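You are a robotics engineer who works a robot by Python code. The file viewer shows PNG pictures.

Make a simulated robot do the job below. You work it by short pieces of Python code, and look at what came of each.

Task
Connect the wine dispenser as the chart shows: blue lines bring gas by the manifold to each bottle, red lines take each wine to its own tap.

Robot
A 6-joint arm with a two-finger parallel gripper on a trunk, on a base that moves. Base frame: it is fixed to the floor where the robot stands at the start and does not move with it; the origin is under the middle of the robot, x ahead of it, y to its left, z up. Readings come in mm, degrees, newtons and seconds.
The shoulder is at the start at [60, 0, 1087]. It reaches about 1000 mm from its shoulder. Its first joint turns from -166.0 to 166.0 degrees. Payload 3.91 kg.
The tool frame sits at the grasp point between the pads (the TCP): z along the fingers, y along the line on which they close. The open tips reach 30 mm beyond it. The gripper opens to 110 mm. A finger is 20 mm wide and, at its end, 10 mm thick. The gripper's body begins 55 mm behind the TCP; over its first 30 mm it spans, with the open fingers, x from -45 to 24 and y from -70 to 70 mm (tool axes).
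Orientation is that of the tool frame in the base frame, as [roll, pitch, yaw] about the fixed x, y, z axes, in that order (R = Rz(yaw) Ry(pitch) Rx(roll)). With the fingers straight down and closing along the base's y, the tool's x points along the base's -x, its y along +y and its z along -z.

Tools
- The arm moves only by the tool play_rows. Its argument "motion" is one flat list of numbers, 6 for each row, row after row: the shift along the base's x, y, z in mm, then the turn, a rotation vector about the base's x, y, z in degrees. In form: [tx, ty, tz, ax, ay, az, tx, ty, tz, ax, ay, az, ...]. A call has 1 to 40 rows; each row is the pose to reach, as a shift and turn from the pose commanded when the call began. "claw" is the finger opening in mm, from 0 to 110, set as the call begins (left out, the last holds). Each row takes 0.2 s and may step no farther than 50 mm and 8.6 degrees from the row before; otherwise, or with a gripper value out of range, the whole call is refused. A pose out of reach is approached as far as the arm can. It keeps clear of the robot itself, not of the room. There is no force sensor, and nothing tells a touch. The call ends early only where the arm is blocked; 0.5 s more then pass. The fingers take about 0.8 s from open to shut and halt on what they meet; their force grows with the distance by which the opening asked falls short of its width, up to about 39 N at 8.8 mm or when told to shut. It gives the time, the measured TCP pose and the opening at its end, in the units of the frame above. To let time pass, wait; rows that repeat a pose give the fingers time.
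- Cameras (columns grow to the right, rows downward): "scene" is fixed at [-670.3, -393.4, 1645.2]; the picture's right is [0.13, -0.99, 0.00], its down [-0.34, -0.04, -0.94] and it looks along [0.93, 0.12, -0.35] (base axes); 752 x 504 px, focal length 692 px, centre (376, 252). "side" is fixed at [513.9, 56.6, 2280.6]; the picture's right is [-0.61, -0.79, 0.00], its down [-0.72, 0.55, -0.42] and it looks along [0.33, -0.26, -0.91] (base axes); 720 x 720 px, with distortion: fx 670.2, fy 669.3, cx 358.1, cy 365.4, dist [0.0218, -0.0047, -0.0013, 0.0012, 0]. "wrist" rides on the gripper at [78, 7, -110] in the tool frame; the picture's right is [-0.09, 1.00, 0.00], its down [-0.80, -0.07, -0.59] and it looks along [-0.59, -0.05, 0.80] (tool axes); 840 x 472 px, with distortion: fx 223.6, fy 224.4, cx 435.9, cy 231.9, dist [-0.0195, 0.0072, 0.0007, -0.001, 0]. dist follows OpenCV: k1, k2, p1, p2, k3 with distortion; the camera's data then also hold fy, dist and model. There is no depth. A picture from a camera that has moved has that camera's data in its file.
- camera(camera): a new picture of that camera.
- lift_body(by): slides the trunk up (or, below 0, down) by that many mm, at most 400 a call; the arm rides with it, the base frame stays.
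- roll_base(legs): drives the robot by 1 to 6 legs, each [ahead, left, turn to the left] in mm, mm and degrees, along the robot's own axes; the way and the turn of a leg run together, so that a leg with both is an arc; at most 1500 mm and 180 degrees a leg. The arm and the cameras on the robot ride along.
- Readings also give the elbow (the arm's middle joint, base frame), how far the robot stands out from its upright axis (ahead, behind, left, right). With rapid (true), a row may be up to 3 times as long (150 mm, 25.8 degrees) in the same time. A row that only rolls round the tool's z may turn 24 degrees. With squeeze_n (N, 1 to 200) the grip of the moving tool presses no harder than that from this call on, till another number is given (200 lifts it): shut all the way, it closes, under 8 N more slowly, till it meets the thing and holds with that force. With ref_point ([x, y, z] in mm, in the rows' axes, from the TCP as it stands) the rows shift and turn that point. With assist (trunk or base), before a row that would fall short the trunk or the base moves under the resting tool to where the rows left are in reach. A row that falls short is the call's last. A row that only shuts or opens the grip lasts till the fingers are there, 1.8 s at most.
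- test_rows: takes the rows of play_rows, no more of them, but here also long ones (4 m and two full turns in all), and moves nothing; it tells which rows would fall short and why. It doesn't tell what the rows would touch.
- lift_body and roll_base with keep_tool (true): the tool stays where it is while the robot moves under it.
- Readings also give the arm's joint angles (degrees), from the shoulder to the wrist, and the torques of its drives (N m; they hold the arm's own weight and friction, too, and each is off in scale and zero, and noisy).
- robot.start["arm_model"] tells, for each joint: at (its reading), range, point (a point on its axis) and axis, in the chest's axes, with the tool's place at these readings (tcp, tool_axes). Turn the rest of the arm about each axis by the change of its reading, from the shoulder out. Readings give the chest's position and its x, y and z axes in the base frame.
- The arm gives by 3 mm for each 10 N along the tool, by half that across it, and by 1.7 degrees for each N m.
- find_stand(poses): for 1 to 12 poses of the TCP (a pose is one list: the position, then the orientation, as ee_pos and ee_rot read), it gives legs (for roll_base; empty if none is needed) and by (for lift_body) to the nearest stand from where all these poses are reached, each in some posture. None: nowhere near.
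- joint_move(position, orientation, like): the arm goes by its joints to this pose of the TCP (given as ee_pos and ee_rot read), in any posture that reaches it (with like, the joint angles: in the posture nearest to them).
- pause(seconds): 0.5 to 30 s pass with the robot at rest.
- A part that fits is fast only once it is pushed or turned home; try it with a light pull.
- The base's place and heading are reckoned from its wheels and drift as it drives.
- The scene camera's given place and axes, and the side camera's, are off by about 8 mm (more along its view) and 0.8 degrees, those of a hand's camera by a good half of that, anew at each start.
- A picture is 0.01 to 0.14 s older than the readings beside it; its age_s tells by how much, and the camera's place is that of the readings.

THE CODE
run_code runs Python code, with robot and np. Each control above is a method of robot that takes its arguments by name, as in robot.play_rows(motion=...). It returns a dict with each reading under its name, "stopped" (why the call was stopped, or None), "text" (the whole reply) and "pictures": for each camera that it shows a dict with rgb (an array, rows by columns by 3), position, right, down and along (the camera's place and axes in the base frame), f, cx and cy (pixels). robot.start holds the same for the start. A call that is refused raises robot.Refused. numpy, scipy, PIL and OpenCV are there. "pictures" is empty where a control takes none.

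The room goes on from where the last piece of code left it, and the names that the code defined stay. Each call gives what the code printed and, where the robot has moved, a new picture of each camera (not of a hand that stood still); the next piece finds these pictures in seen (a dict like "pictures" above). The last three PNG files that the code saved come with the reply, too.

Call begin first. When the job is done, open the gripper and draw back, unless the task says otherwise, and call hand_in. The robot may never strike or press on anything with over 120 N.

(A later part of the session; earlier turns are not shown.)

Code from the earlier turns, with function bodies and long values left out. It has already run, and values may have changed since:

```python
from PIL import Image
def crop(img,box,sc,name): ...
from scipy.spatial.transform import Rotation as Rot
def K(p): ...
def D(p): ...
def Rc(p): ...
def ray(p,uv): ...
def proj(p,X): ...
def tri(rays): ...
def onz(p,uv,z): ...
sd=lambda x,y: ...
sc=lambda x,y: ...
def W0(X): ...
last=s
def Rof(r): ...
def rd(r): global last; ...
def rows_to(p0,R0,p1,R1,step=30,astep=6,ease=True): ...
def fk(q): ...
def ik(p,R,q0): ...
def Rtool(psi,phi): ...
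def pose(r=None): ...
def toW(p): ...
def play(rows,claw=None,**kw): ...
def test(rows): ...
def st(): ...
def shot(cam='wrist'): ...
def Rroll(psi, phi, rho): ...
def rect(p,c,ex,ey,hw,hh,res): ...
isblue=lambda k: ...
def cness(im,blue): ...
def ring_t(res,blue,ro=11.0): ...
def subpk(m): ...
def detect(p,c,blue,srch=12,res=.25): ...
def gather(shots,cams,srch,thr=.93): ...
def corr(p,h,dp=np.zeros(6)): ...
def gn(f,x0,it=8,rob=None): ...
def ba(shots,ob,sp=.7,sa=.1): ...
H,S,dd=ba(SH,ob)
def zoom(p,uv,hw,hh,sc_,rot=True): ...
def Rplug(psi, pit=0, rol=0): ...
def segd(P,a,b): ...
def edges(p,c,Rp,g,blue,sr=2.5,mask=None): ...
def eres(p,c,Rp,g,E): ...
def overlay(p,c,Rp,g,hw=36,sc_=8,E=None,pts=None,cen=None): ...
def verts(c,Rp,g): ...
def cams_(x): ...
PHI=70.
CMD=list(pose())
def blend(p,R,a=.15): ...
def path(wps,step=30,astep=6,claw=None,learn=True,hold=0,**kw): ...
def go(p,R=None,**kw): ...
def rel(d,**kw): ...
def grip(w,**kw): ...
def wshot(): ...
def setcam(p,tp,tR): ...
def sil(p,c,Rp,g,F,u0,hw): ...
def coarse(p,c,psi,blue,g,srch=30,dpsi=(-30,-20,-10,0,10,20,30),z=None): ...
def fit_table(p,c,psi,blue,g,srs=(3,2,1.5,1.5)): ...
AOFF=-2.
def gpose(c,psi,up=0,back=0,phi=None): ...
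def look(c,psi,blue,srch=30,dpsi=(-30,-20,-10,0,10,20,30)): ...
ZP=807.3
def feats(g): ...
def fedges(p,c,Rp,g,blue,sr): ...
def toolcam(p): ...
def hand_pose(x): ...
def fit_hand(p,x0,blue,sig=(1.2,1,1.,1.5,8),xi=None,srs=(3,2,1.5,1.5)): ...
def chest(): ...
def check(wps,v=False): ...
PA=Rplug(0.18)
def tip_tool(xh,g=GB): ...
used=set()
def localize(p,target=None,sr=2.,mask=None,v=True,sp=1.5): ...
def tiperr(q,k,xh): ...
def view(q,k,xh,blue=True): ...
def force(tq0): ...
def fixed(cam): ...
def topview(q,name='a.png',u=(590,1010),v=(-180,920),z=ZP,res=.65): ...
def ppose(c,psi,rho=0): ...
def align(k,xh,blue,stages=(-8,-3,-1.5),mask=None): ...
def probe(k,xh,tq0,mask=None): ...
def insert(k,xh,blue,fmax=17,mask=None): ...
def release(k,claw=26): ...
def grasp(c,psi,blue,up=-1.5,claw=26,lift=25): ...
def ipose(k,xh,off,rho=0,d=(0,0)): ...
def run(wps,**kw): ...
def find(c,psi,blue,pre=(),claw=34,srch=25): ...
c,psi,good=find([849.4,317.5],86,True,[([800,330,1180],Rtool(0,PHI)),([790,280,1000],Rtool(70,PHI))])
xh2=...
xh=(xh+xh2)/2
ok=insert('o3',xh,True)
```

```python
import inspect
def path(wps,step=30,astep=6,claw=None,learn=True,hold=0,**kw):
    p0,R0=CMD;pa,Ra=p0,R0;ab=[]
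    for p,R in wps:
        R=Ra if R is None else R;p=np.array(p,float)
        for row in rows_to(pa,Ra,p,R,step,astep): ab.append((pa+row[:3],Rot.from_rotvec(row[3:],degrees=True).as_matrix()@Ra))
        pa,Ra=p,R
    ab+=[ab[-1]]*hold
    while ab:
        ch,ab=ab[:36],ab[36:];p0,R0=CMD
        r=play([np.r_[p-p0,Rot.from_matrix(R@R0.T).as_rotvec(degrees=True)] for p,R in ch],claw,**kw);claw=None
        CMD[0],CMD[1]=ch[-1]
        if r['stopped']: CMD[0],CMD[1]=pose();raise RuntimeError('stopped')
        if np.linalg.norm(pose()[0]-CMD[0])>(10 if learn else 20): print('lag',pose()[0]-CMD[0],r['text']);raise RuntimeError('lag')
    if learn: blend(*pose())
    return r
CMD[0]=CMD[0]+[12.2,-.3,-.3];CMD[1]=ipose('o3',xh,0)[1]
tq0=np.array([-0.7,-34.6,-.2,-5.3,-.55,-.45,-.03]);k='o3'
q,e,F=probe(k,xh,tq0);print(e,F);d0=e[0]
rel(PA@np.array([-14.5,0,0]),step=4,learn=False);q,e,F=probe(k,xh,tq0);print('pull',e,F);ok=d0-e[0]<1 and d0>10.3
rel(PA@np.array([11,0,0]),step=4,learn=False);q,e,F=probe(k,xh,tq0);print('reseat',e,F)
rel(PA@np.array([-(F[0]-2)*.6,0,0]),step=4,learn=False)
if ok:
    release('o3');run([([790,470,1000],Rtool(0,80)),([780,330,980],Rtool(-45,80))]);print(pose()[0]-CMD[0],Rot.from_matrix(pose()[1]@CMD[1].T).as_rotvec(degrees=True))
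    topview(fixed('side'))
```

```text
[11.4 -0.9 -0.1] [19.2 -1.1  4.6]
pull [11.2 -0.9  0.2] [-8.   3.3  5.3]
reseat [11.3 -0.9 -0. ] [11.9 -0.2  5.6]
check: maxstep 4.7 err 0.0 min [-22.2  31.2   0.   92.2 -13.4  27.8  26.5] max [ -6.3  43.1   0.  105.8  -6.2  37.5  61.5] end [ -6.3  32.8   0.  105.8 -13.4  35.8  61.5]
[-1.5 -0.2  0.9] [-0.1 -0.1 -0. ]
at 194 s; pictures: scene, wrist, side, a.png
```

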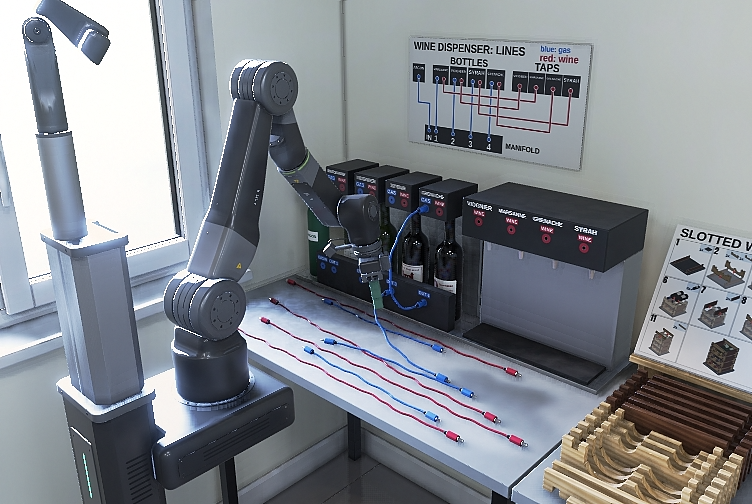

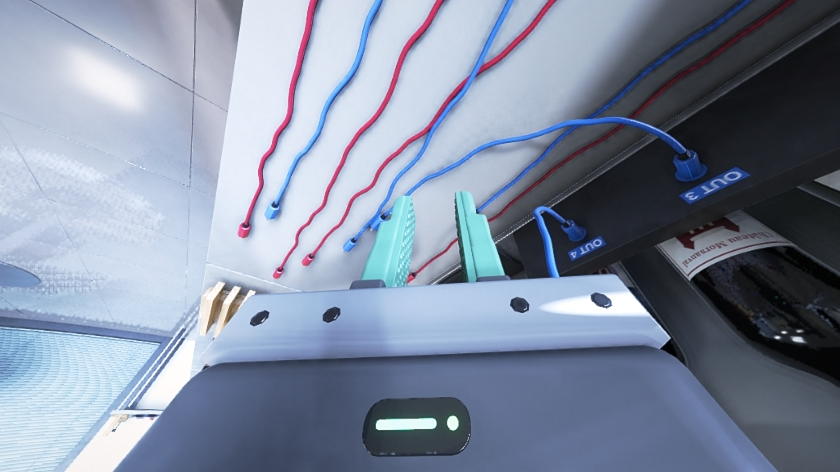

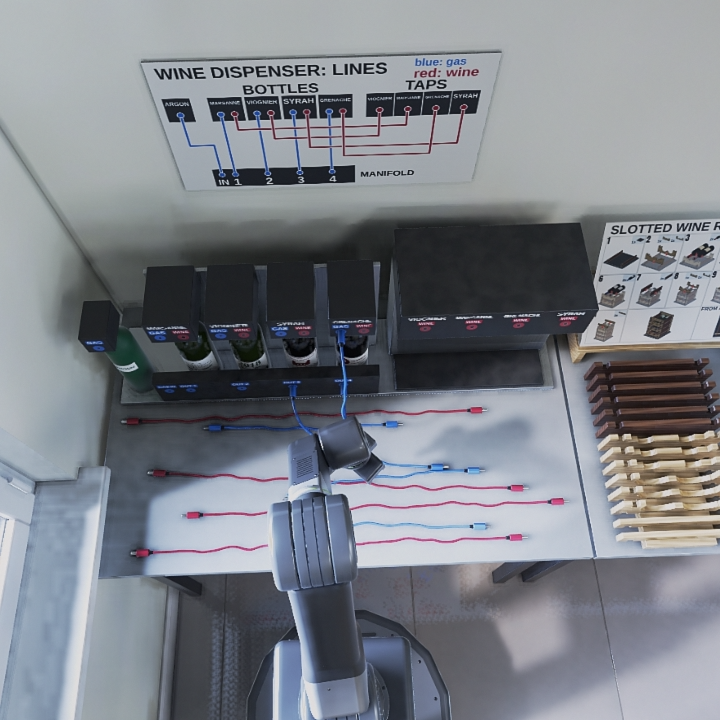

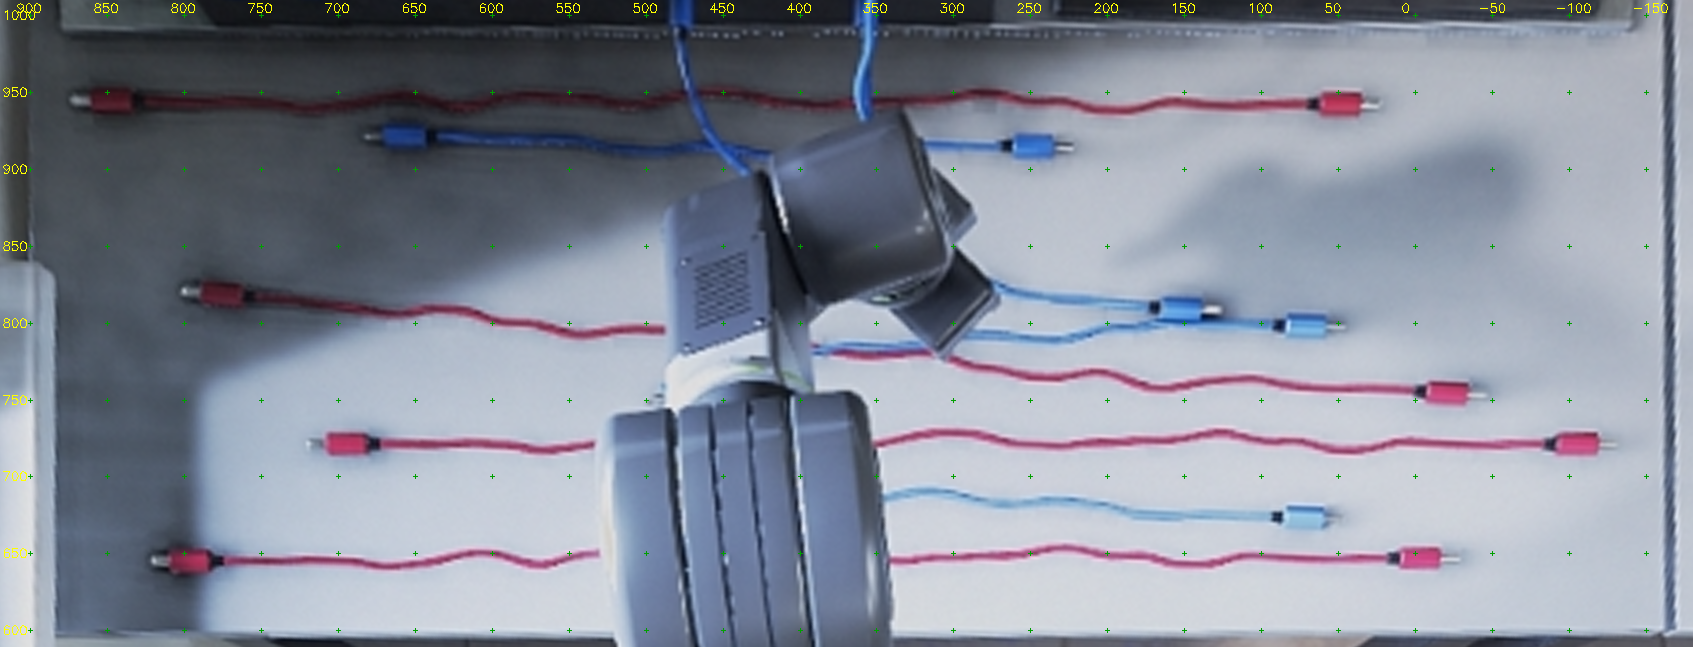

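```python
c,psi,good=find([758.5,476.7],110,True,[([780,400,980],Rtool(30,85)),([770,430,930],Rtool(90,75))])
if good:
    xh=grasp(c,psi,True)
    run([ppose([770,540,860],100),ppose([820,600,870],60),ppose([880,595,880],10),ipose('o2',xh,20)])
    p=wshot();xh2,im=fit_hand(p,xh,True,sig=(.7,.5,.5,1,4));Image.fromarray(im).save('a.png')
```

```text
check: maxstep 7.4 err 0.0 min [ -11.4   32.4    0.    94.7  -12.4   35.3 -122.7] max [ -6.8  48.6   0.  105.8  28.7  44.3  55.4] end [  -9.6   48.6    0.    94.7   28.7   44.3 -122.7]
plug [759.2 477.5 807.3] 109.9 score 0.69 n 60 rms 0.1 meas-cmd [ 1.  -0.3  0.9]
plug [758.8 477.7 807.3] 110.3 score 0.65 n 65 rms 0.17 meas-cmd [ 1.1  1.2 -0.4]
hand [1.77, -0.25, 1.12, -0.36, -1.3] n 31 rms 0.21 {'f': -0.08, 't': 0.28, 'b': -0.15, 'c': -0.3}
gap 12.5
hand [2.63, -0.29, 1.6, -0.28, -0.91] n 32 rms 0.18 {'f': -0.07, 't': 0.32, 'b': 0.02, 'c': 0.03}
check: maxstep 12.0 err 0.0 min [ -31.6   47.1    0.    81.6  -21.8   17.8 -118.4] max [-13.4  55.2   0.   94.6  32.6  41.2  46.4] end [-28.9  55.2   0.   81.6 -21.8  26.7  46.4]
hand [2.64, -0.19, 1.59, -0.18, -0.26] n 31 rms 0.13 {'f': -0.0, 't': 0.04, 'b': -0.0, 'c': -0.04}
at 213 s; pictures: scene, wrist, side, f.png, g.png, a.png
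```

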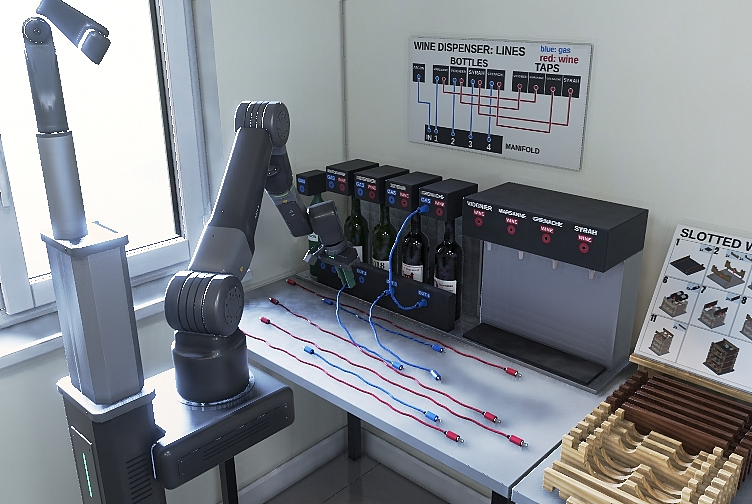

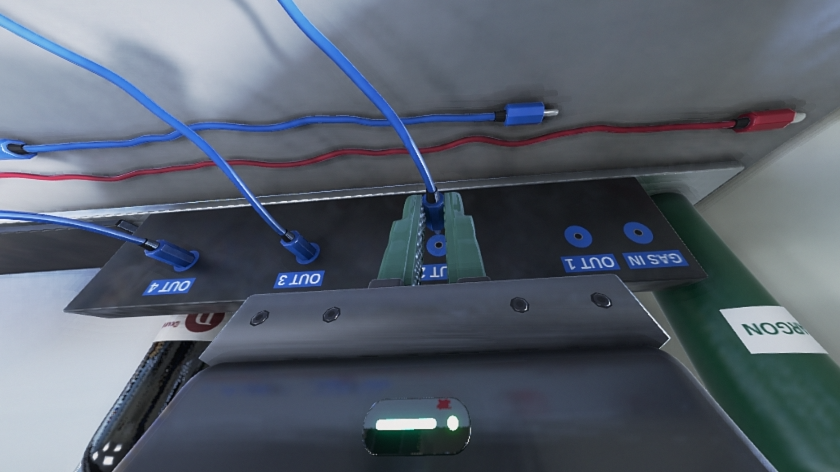

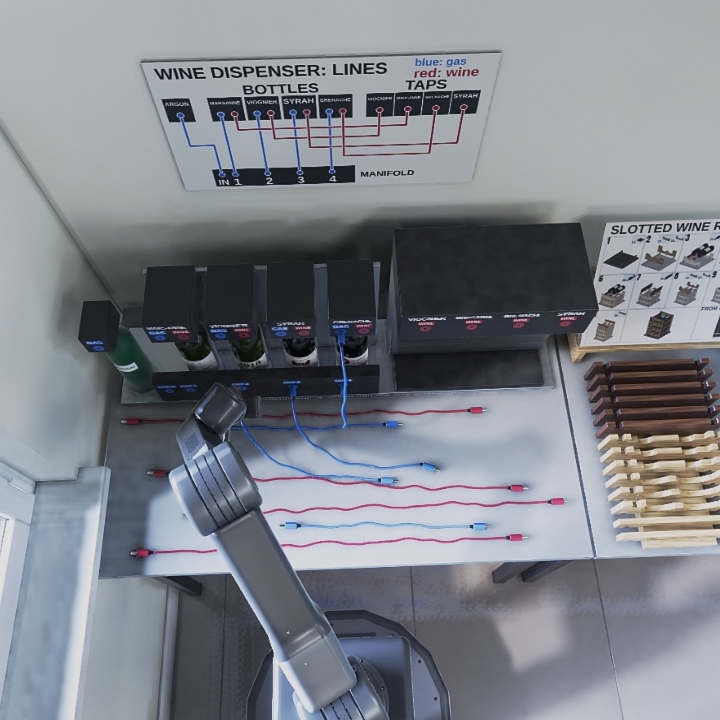

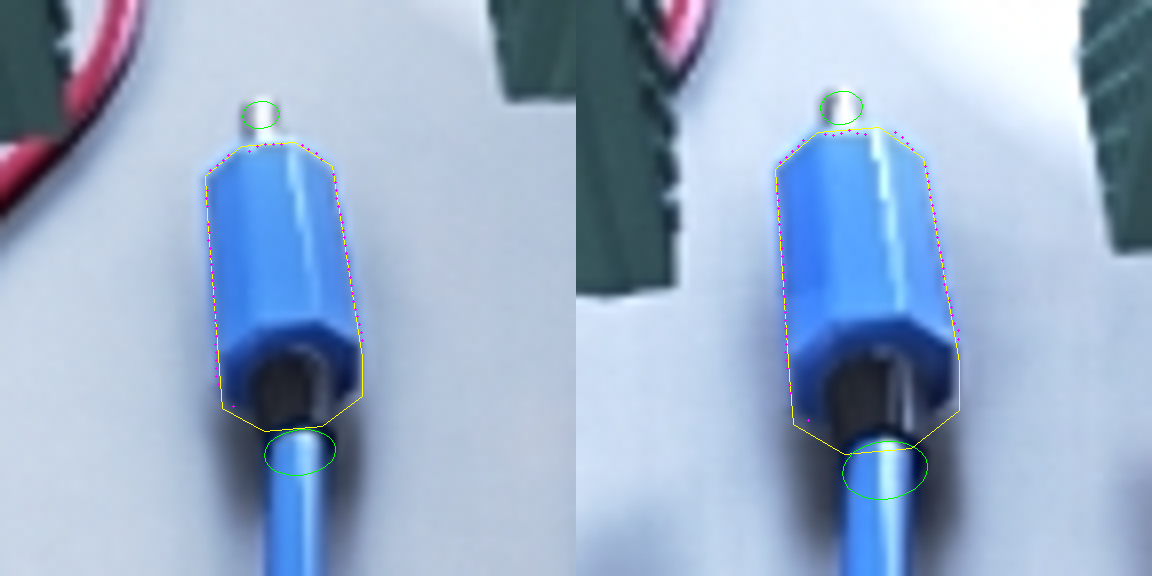

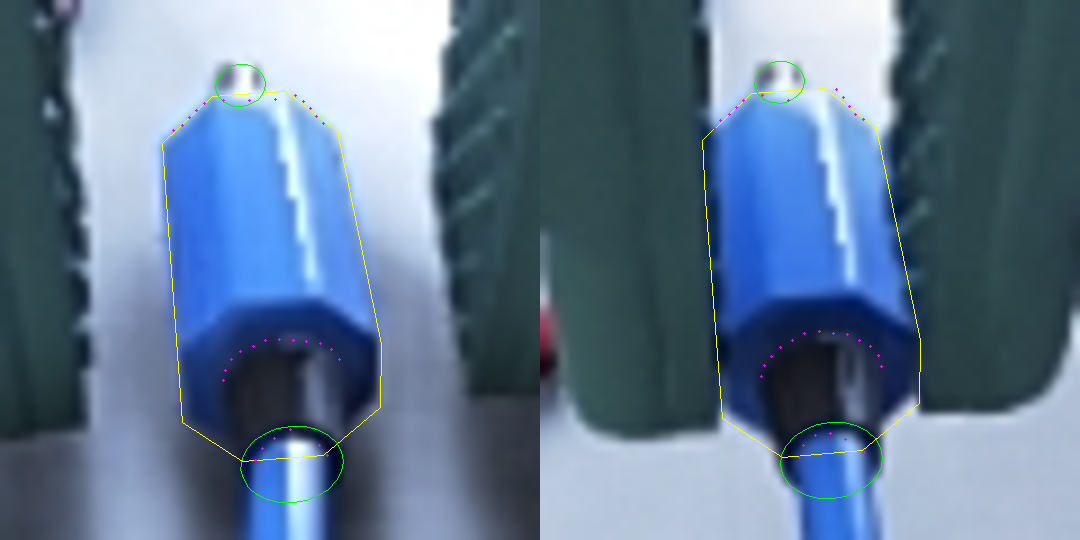

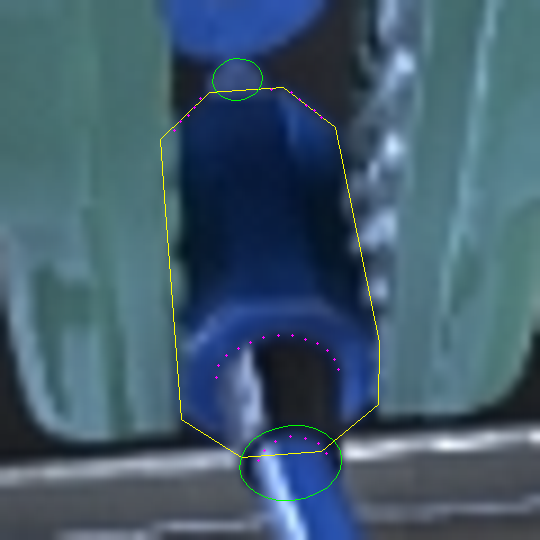

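```python
def plug_in(k,xh,blue,mask=None,claw=26):
    e=align(k,xh,blue,mask=mask);ok=insert(k,xh,blue,mask=mask);print(k,ok)
    if ok: release(k,claw)
    return ok
xh=(xh+xh2)/2
if plug_in('o2',xh,True):
    run([([790,580,1000],Rtool(0,80)),([740,520,1000],Rtool(-60,80))])
    topview(fixed('side'))
```

```text
loc [0.13, -1.16, 1.49, 0.21, -0.01, -0.09] {'in': (36, 0.12, 0.12), 'o1': (36, 0.11, 0.12), 'o2': (19, 0.0, 0.06)}
e [-21.7   0.5   1. ]
e [-7.6 -1.4 -0.6]
e [-3.1 -0.8 -0.6]
loc [-0.36, -0.51, 0.34, 0.15, 0.01, -0.01] {'in': (36, 0.13, 0.1), 'o1': (36, 0.13, 0.12), 'o2': (8, -0.03, 0.03)}
e [-1.2  0.6 -0.1]
e [-0.4 -0.  -0.1]
depth,force [(0.9, 0.7), (2.6, 3.0), (5.3, 2.7), (6.0, 5.8), (6.8, 8.6), (7.6, 10.6), (11.7, 9.5), (11.5, 12.0), (11.5, 16.4), (11.6, 23.2)] e [11.6 -0.3  0.6] F [23.2 -3.6  3.6]
pull [10.5 -0.1  0.3] [-9.7  1.5  2.7]
reseat [11.5 -0.2  0.3] [ 9.2 -1.7  1.6]
o2 False
at 232 s; pictures: scene, wrist, side, al.png, in.png
```

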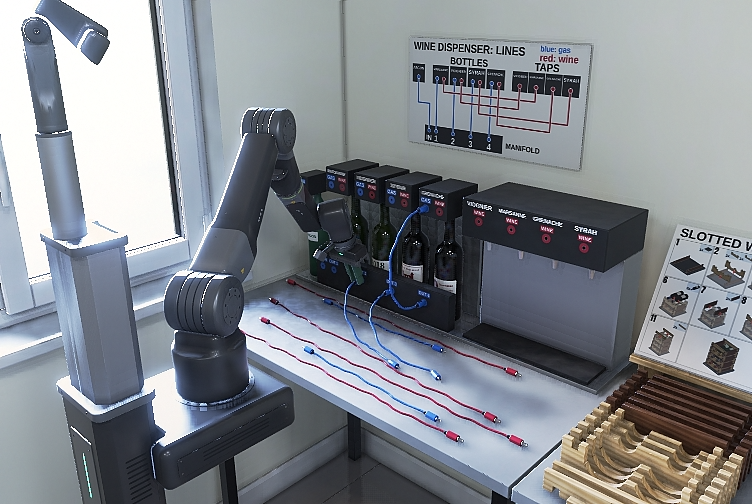

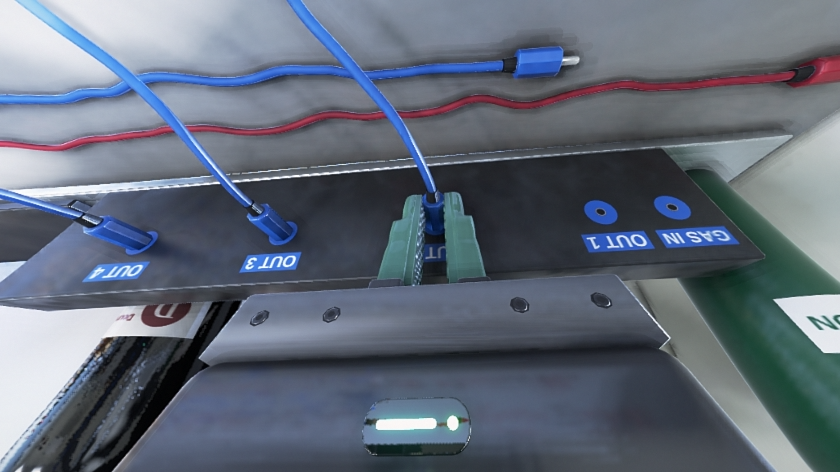

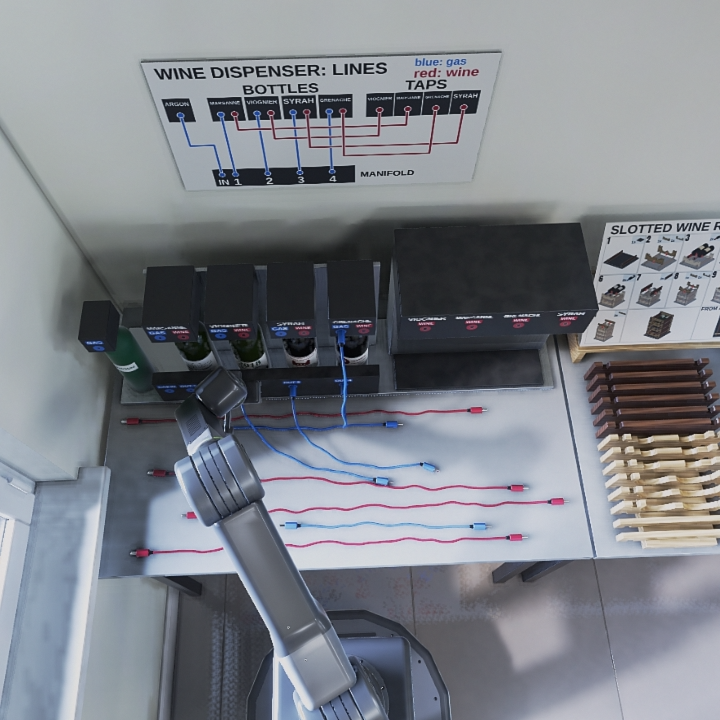

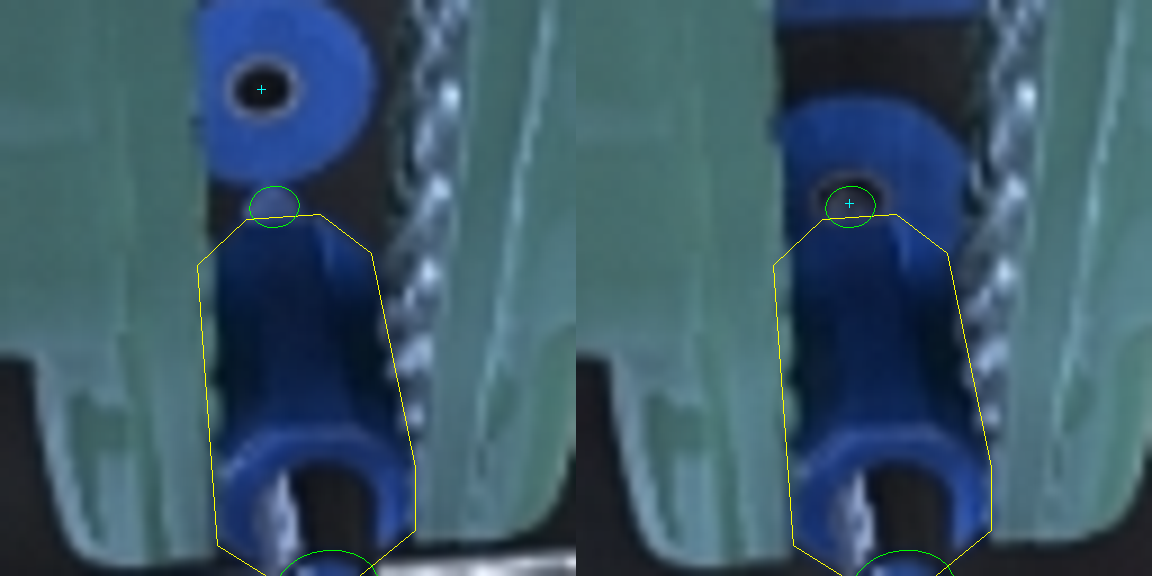

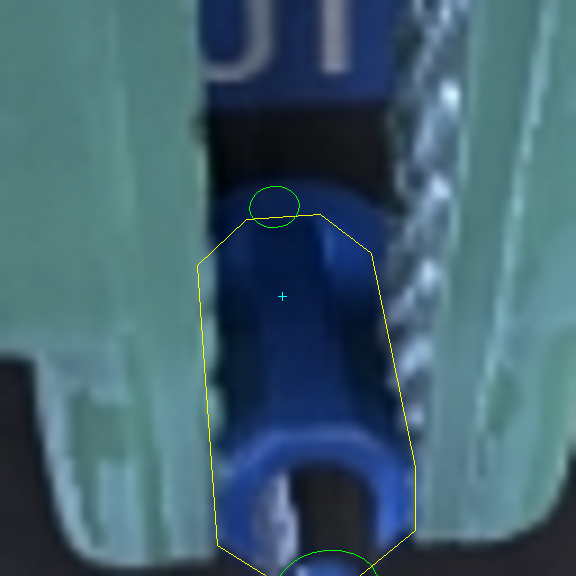

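```python
def seat(k,xh,tq0,mask=None):
    q,e,F=probe(k,xh,tq0,mask);d0=e[0]
    lag=-(PA.T@(q['tp']-CMD[0]))[0]
    rel(PA@np.array([-lag-2.0,0,0]),step=4,learn=False);q,e,F=probe(k,xh,tq0,mask);print('pull',e,F);ok=d0-e[0]<.8
    rel(PA@np.array([11.5,0,0]),step=4,learn=False);q,e,F=probe(k,xh,tq0,mask);print('reseat',e,F)
    rel(PA@np.array([-8,0,0]),step=4,learn=False)
    return ok and e[0]>d0-.4
def insert(k,xh,blue,fmax=17,mask=None):
    global TQ0
    TQ0=tq0=np.array(last['joint torques']);log=[]
    for i in range(14):
        rel(PA@np.array([2.5,0,0]),step=3,learn=False);q,e,F=probe(k,xh,tq0,mask);log.append((round(float(e[0]),1),round(float(F[0]),1)))
        if e[0]<1.8 and F[0]>5.5: print('missed',log,e,F);rel(PA@np.array([-8,0,0]),step=4,learn=False);return False
        if F[0]>fmax: break
    print('depth,force',log,'e',e,'F',F)
    Image.fromarray(view(q,k,xh,blue)).save('in.png')
    if e[0]<10.3 or e[0]-log[-2][0]>.5: print('NOT HOME');return False
    return seat(k,xh,tq0,mask)
rd(robot.pause(seconds=.5));tq0=np.array(last['joint torques'])
if seat('o2',xh,tq0):
    release('o2');run([([790,580,1000],Rtool(0,80)),([740,520,1000],Rtool(-60,80))])
    topview(fixed('side'))
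```

```text
pull [11.4 -0.3  0.5] [-10.1   2.1   1.1]
reseat [11.4 -0.4  0.7] [11.4 -1.4  2.3]
check: maxstep 6.4 err 0.0 min [-35.3  31.1   0.   86.3 -17.2  32.7  41. ] max [-30.9  46.2   0.  103.8  -8.7  46.6 103.6] end [-34.2  31.1   0.  103.8 -13.9  46.6 103.6]
at 243 s; pictures: scene, wrist, side, a.png
```

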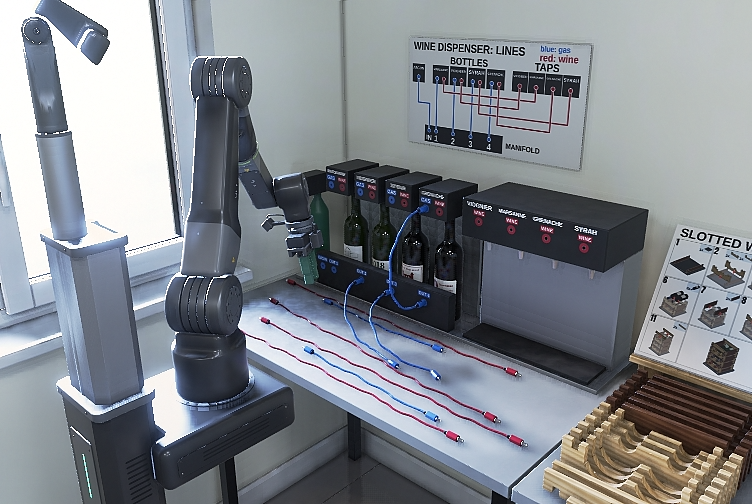

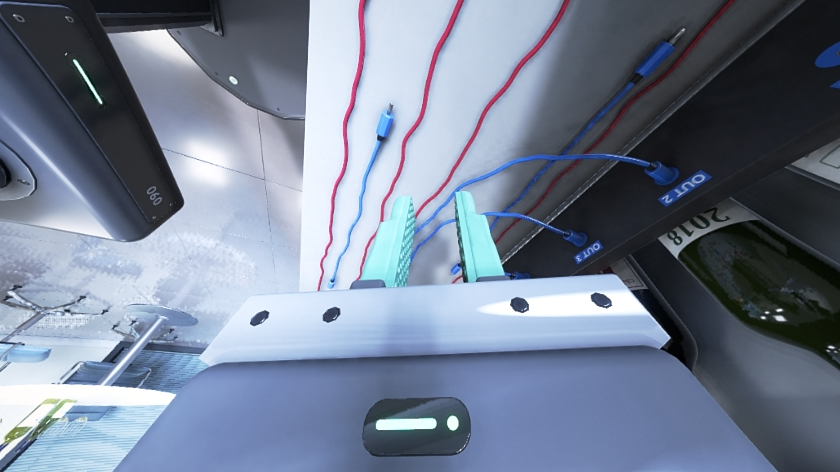

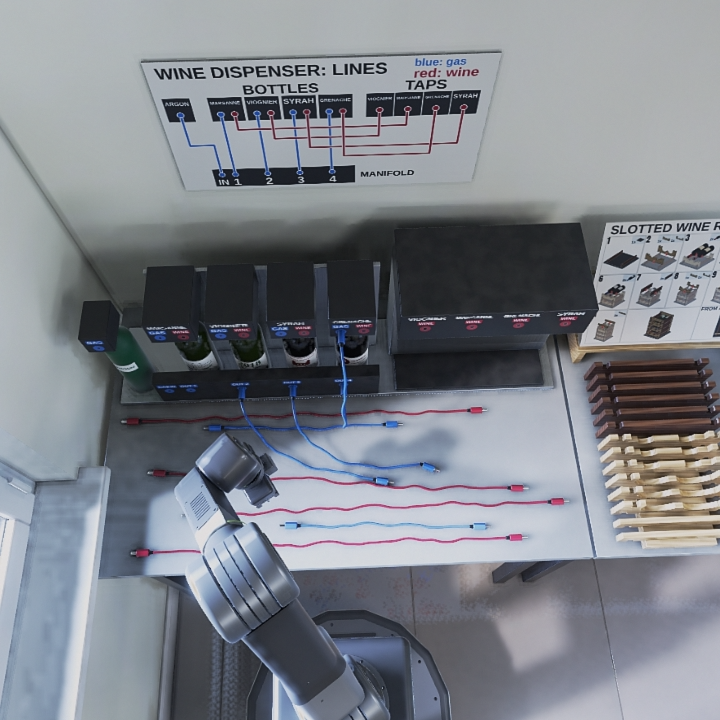

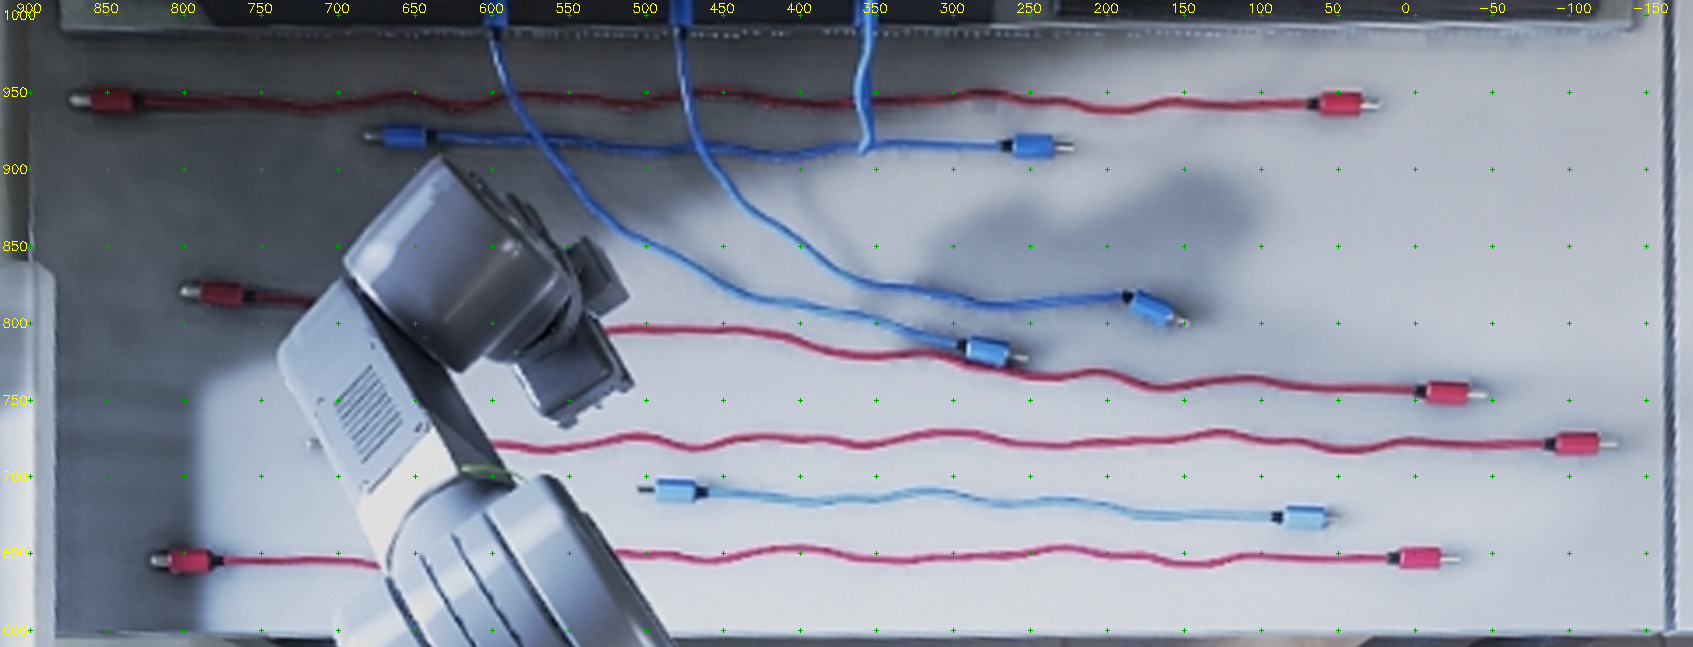

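```python
c,psi,good=find([811,170],-118,True,[([740,300,1000],Rtool(-70,80)),([790,190,950],Rtool(-105,75))])
if good:
    xh=grasp(c,psi,True)
    run([ppose([790,220,880],-100),ppose([780,340,1000],-55),ppose([820,450,1110],-10),ppose([880,472,1130],0),ipose('g3',xh,20)])
    p=wshot();xh2,im=fit_hand(p,xh,True,sig=(.7,.5,.5,1,4));Image.fromarray(im).save('a.png')
```

```text
check: maxstep 6.8 err 0.0 min [-30.6  27.9   0.   88.6 -26.1  40.6  84.1] max [  8.9  55.    0.  109.8 -14.2  46.7 130.4] end [  7.2  55.    0.   88.6 -26.1  46.7 130.4]
plug [809.9 173.5 807.3] -114.0 score 0.7 n 69 rms 0.13 meas-cmd [-0.1  0.3 -1.3]
plug [810.1 172.1 807.3] -113.6 score 0.68 n 80 rms 0.14 meas-cmd [-1.2 -0.6 -1. ]
hand [1.8, 1.4, 1.07, -0.68, -0.27] n 30 rms 0.24 {'f': -0.04, 't': -0.03, 'b': -0.16, 'c': -0.49}
gap 12.8
hand [1.8, -0.3, 1.03, 0.28, 0.09] n 31 rms 0.37 {'f': 0.01, 't': -0.03, 'b': -0.11, 'c': -0.03}
check: maxstep 6.6 err 0.0 min [-22.1  18.    0.   71.9 -33.7  38.2  20.6] max [  6.   53.4   0.  109.6  -7.2  57.7 127.8] end [-18.1  31.4   0.   71.9  -7.2  57.7  20.6]
hand [1.8, -0.26, 1.25, -0.46, 1.88] n 31 rms 0.24 {'f': 0.1, 't': 0.0, 'b': 0.37, 'c': 0.57}
at 260 s; pictures: scene, wrist, side, f.png, g.png, a.png
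```

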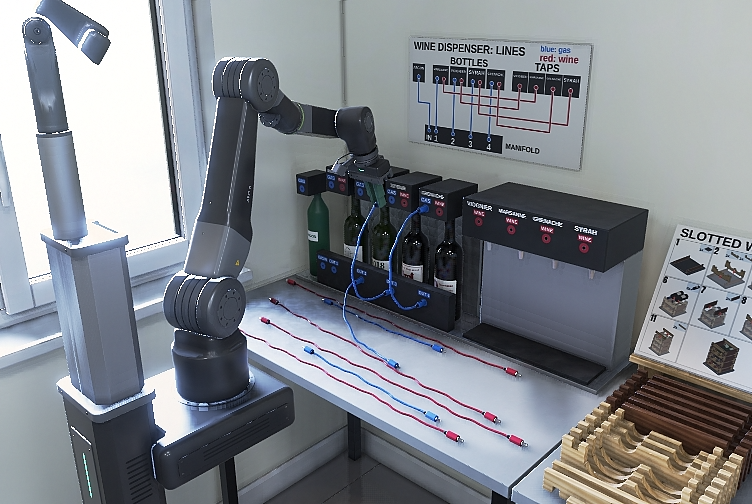

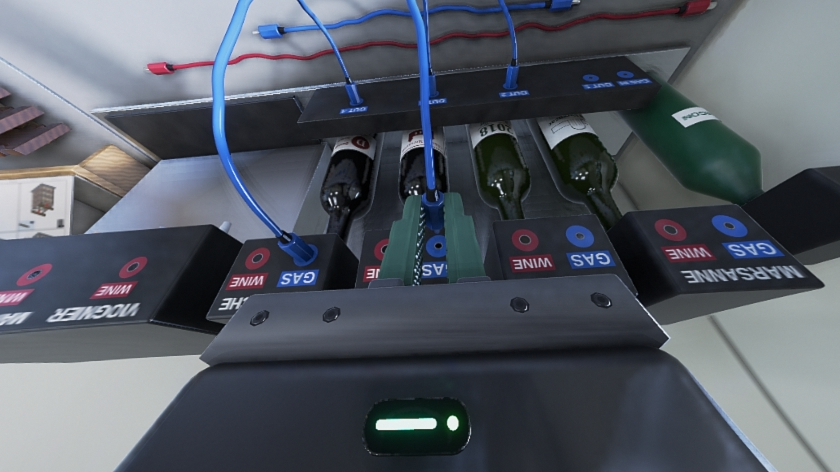

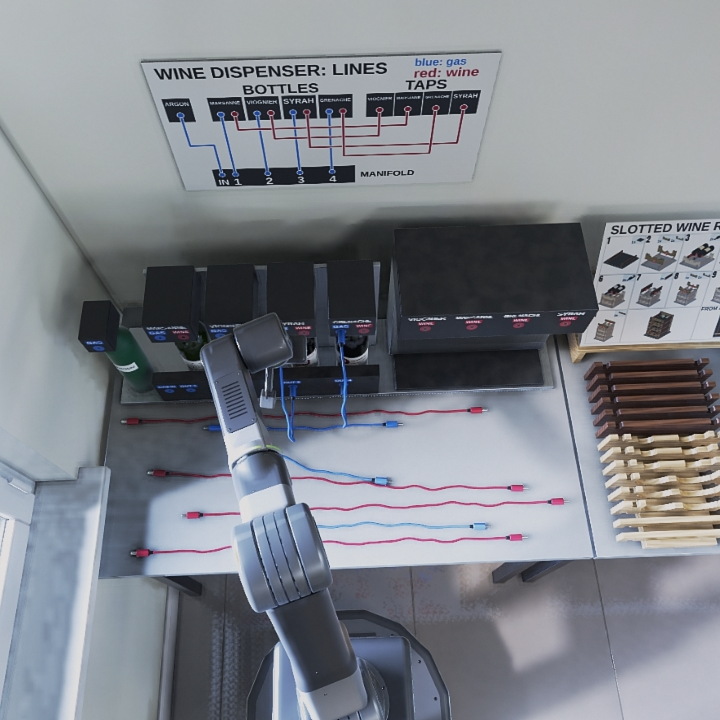

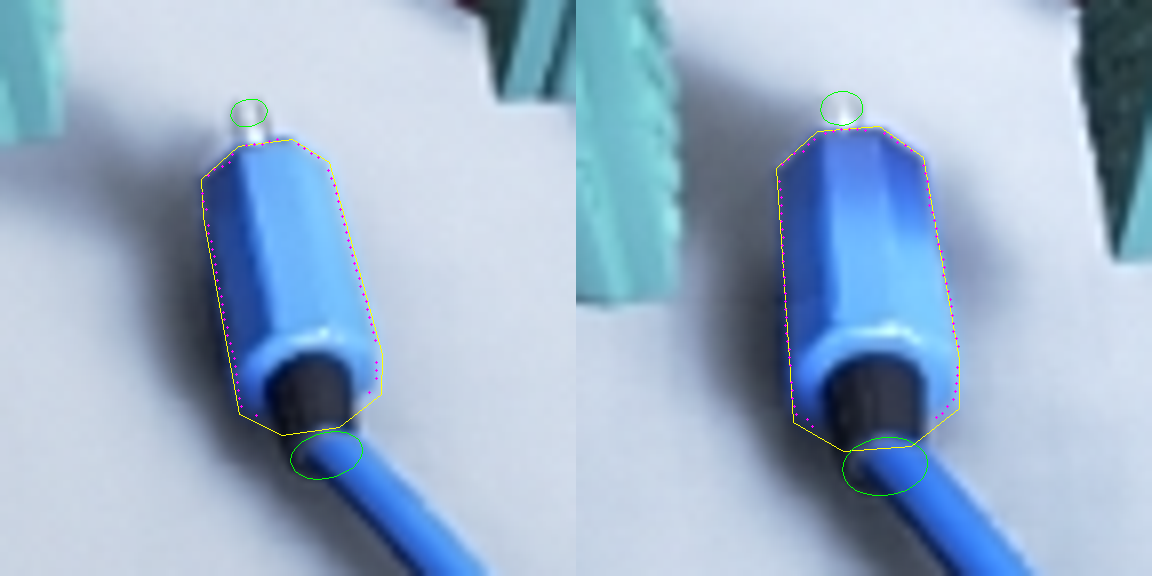

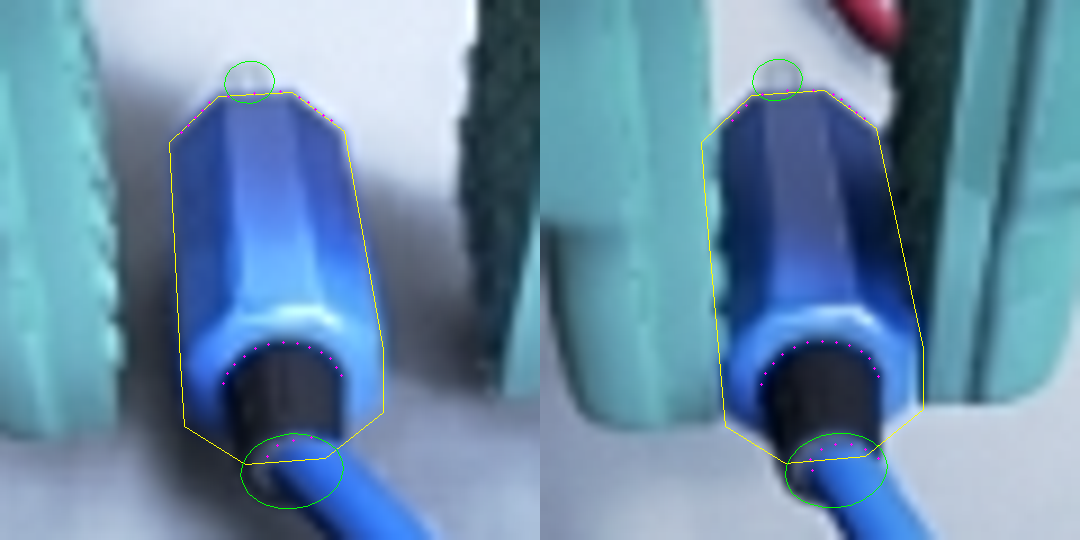

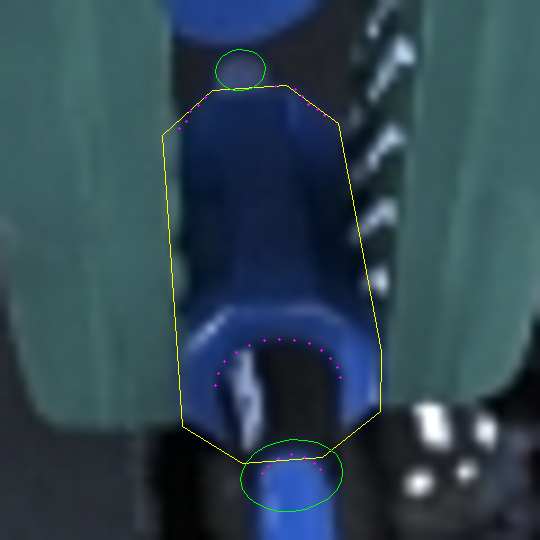

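```python
xh=(xh+xh2)/2
if plug_in('g3',xh,True):
    c,psi,good=find([781,277],-103,True,[([780,450,1180],Rtool(0,75)),([750,320,1000],Rtool(-80,75))])
    p=wshot();topview(p,'a.png',(730,830),(200,360),res=.15)
```

```text
loc [-0.02, -0.95, -0.24, 0.01, 0.07, 0.1] {'g1': (36, 0.07, 0.12), 'g2': (36, 0.1, 0.11), 'g3': (23, 0.09, 0.1), 'w1': (36, 0.08, 0.11), 'w2': (36, 0.14, 0.12), 'w3': (5, -0.03, 0.08), 'w4': (36, 0.09, 0.13)}
e [-19.8   0.8  -0.9]
e [-8.7 -1.6  0.8]
e [-3.3  0.2 -0. ]
loc [-0.12, 0.11, 0.09, -0.0, -0.01, 0.0] {'g1': (36, 0.1, 0.14), 'g2': (36, 0.09, 0.1), 'g3': (8, -0.0, 0.05), 'w1': (36, 0.09, 0.11), 'w2': (36, 0.11, 0.09), 'w3': (19, 0.06, 0.06), 'w4': (36, 0.11, 0.11)}
e [-0.8 -0.1  0. ]
depth,force [(1.0, 0.8), (2.6, 2.1), (5.5, 2.8), (6.3, 5.4), (7.2, 7.7), (10.2, 7.8), (12.2, 7.8), (12.2, 10.8), (12.2, 15.4), (12.2, 19.8)] e [12.2 -0.1  0.2] F [19.8 -0.7  2. ]
pull [12.2 -0.1  0.3] [-2.8 -0.   1. ]
reseat [12.2 -0.1  0.2] [17.2 -0.3  1.3]
g3 True
check: maxstep 6.7 err 0.0 min [-20.9  12.8   0.   74.8 -31.4  38.5  20.7] max [ -6.1  50.3   0.  108.8  -6.1  62.7 135.4] end [ -6.1  50.3   0.  102.1 -31.4  38.5 135.4]
plug [782.7 281.  807.3] -98.7 score 0.77 n 73 rms 0.2 meas-cmd [-1.  -1.1 -1.6]
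plug [782.4 281.  807.3] -98.3 score 0.75 n 81 rms 0.23 meas-cmd [-0.9 -1.4  0.3]
at 290 s; pictures: scene, wrist, side, in.png, f.png, a.png
```

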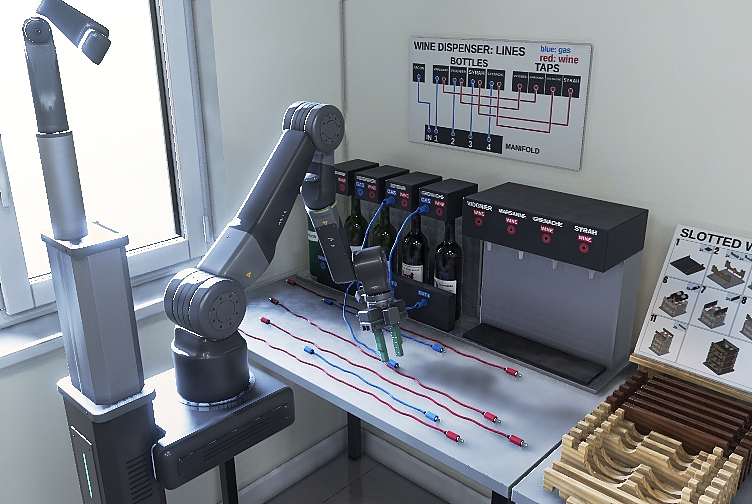

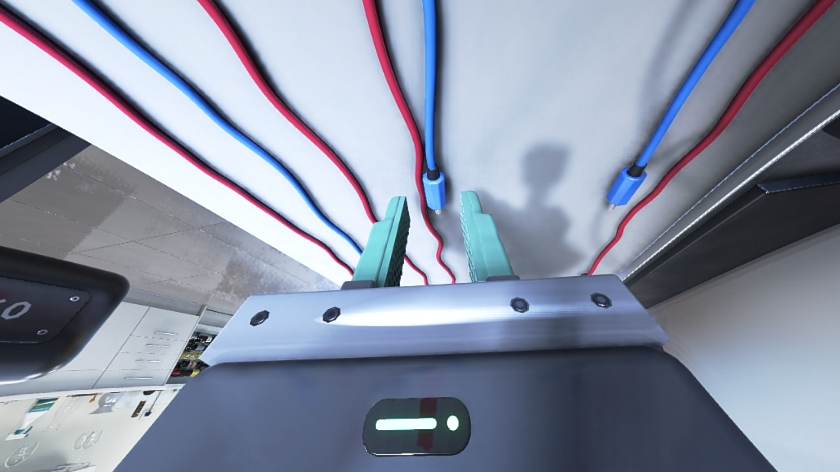

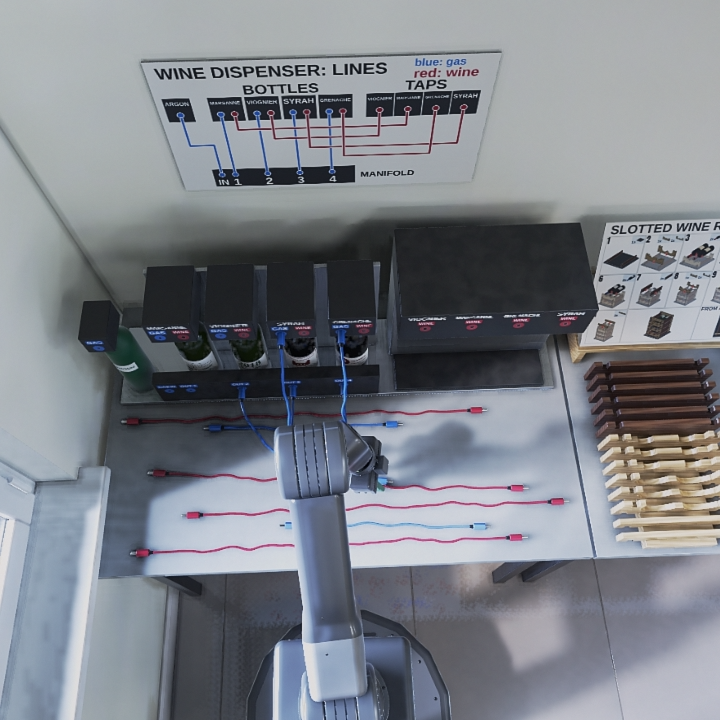

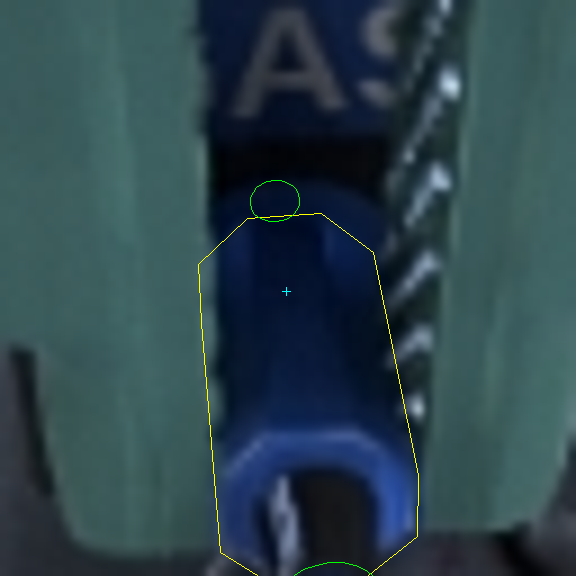

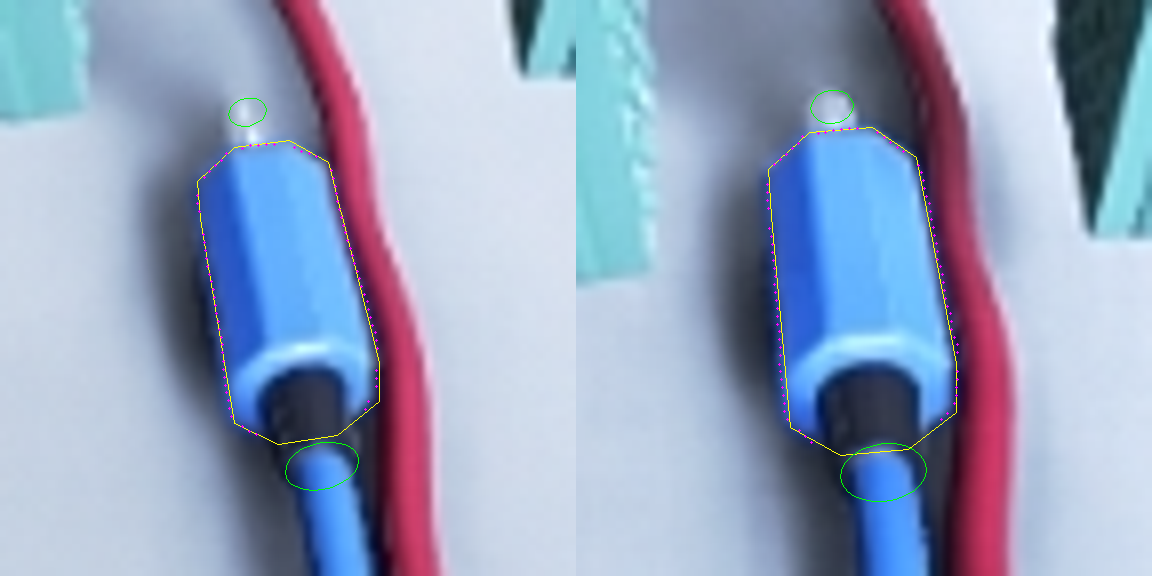

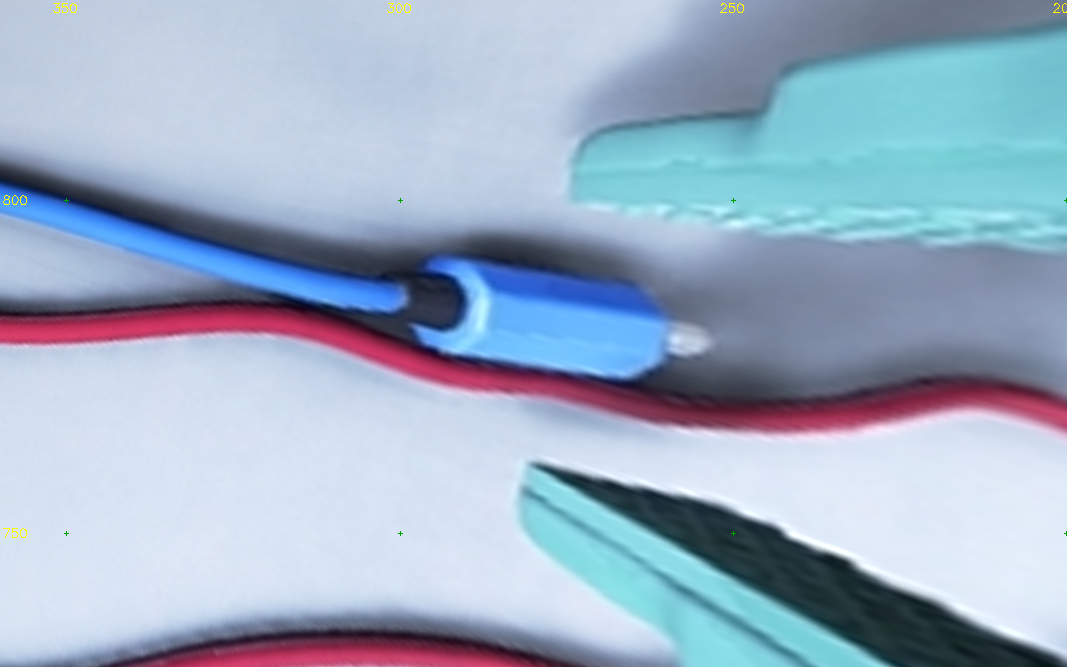

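```python
def nudge(c,psi,d,dpsi=0,up=3.2):
    go(*gpose(c,psi,up=up),step=6,claw=26);grip(0,squeeze_n=14);print('gap',last['finger_gap'])
    c2=c+np.r_[d,0];path([gpose(c+np.r_[d,0]*.2,psi,up=up+1.5),gpose(c2,psi+dpsi,up=up+1.5),gpose(c2,psi+dpsi,up=up+.3)],step=8,astep=4)
    grip(30,squeeze_n=200);go(*gpose(c2,psi+dpsi,up=20),step=10);return c2,psi+dpsi
c,psi=nudge(c,psi,[30,4],5)
c,psi,good=find(c,psi,True)
```

```text
gap 12.9
check: maxstep 3.3 err 0.0 min [ -7.   51.3   0.   99.6 -33.6  37.6 128.4] max [ -7.   51.3   0.   99.6 -33.6  37.6 128.4] end [ -7.   51.3   0.   99.6 -33.6  37.6 128.4]
plug [812.9 285.8 807.3] -90.9 score 0.75 n 70 rms 0.12 meas-cmd [-0.6 -0.2  0.2]
plug [812.2 285.4 807.3] -91.3 score 0.74 n 79 rms 0.13 meas-cmd [-0.2 -0.1  0.3]
at 299 s; pictures: scene, wrist, side, f.png
```

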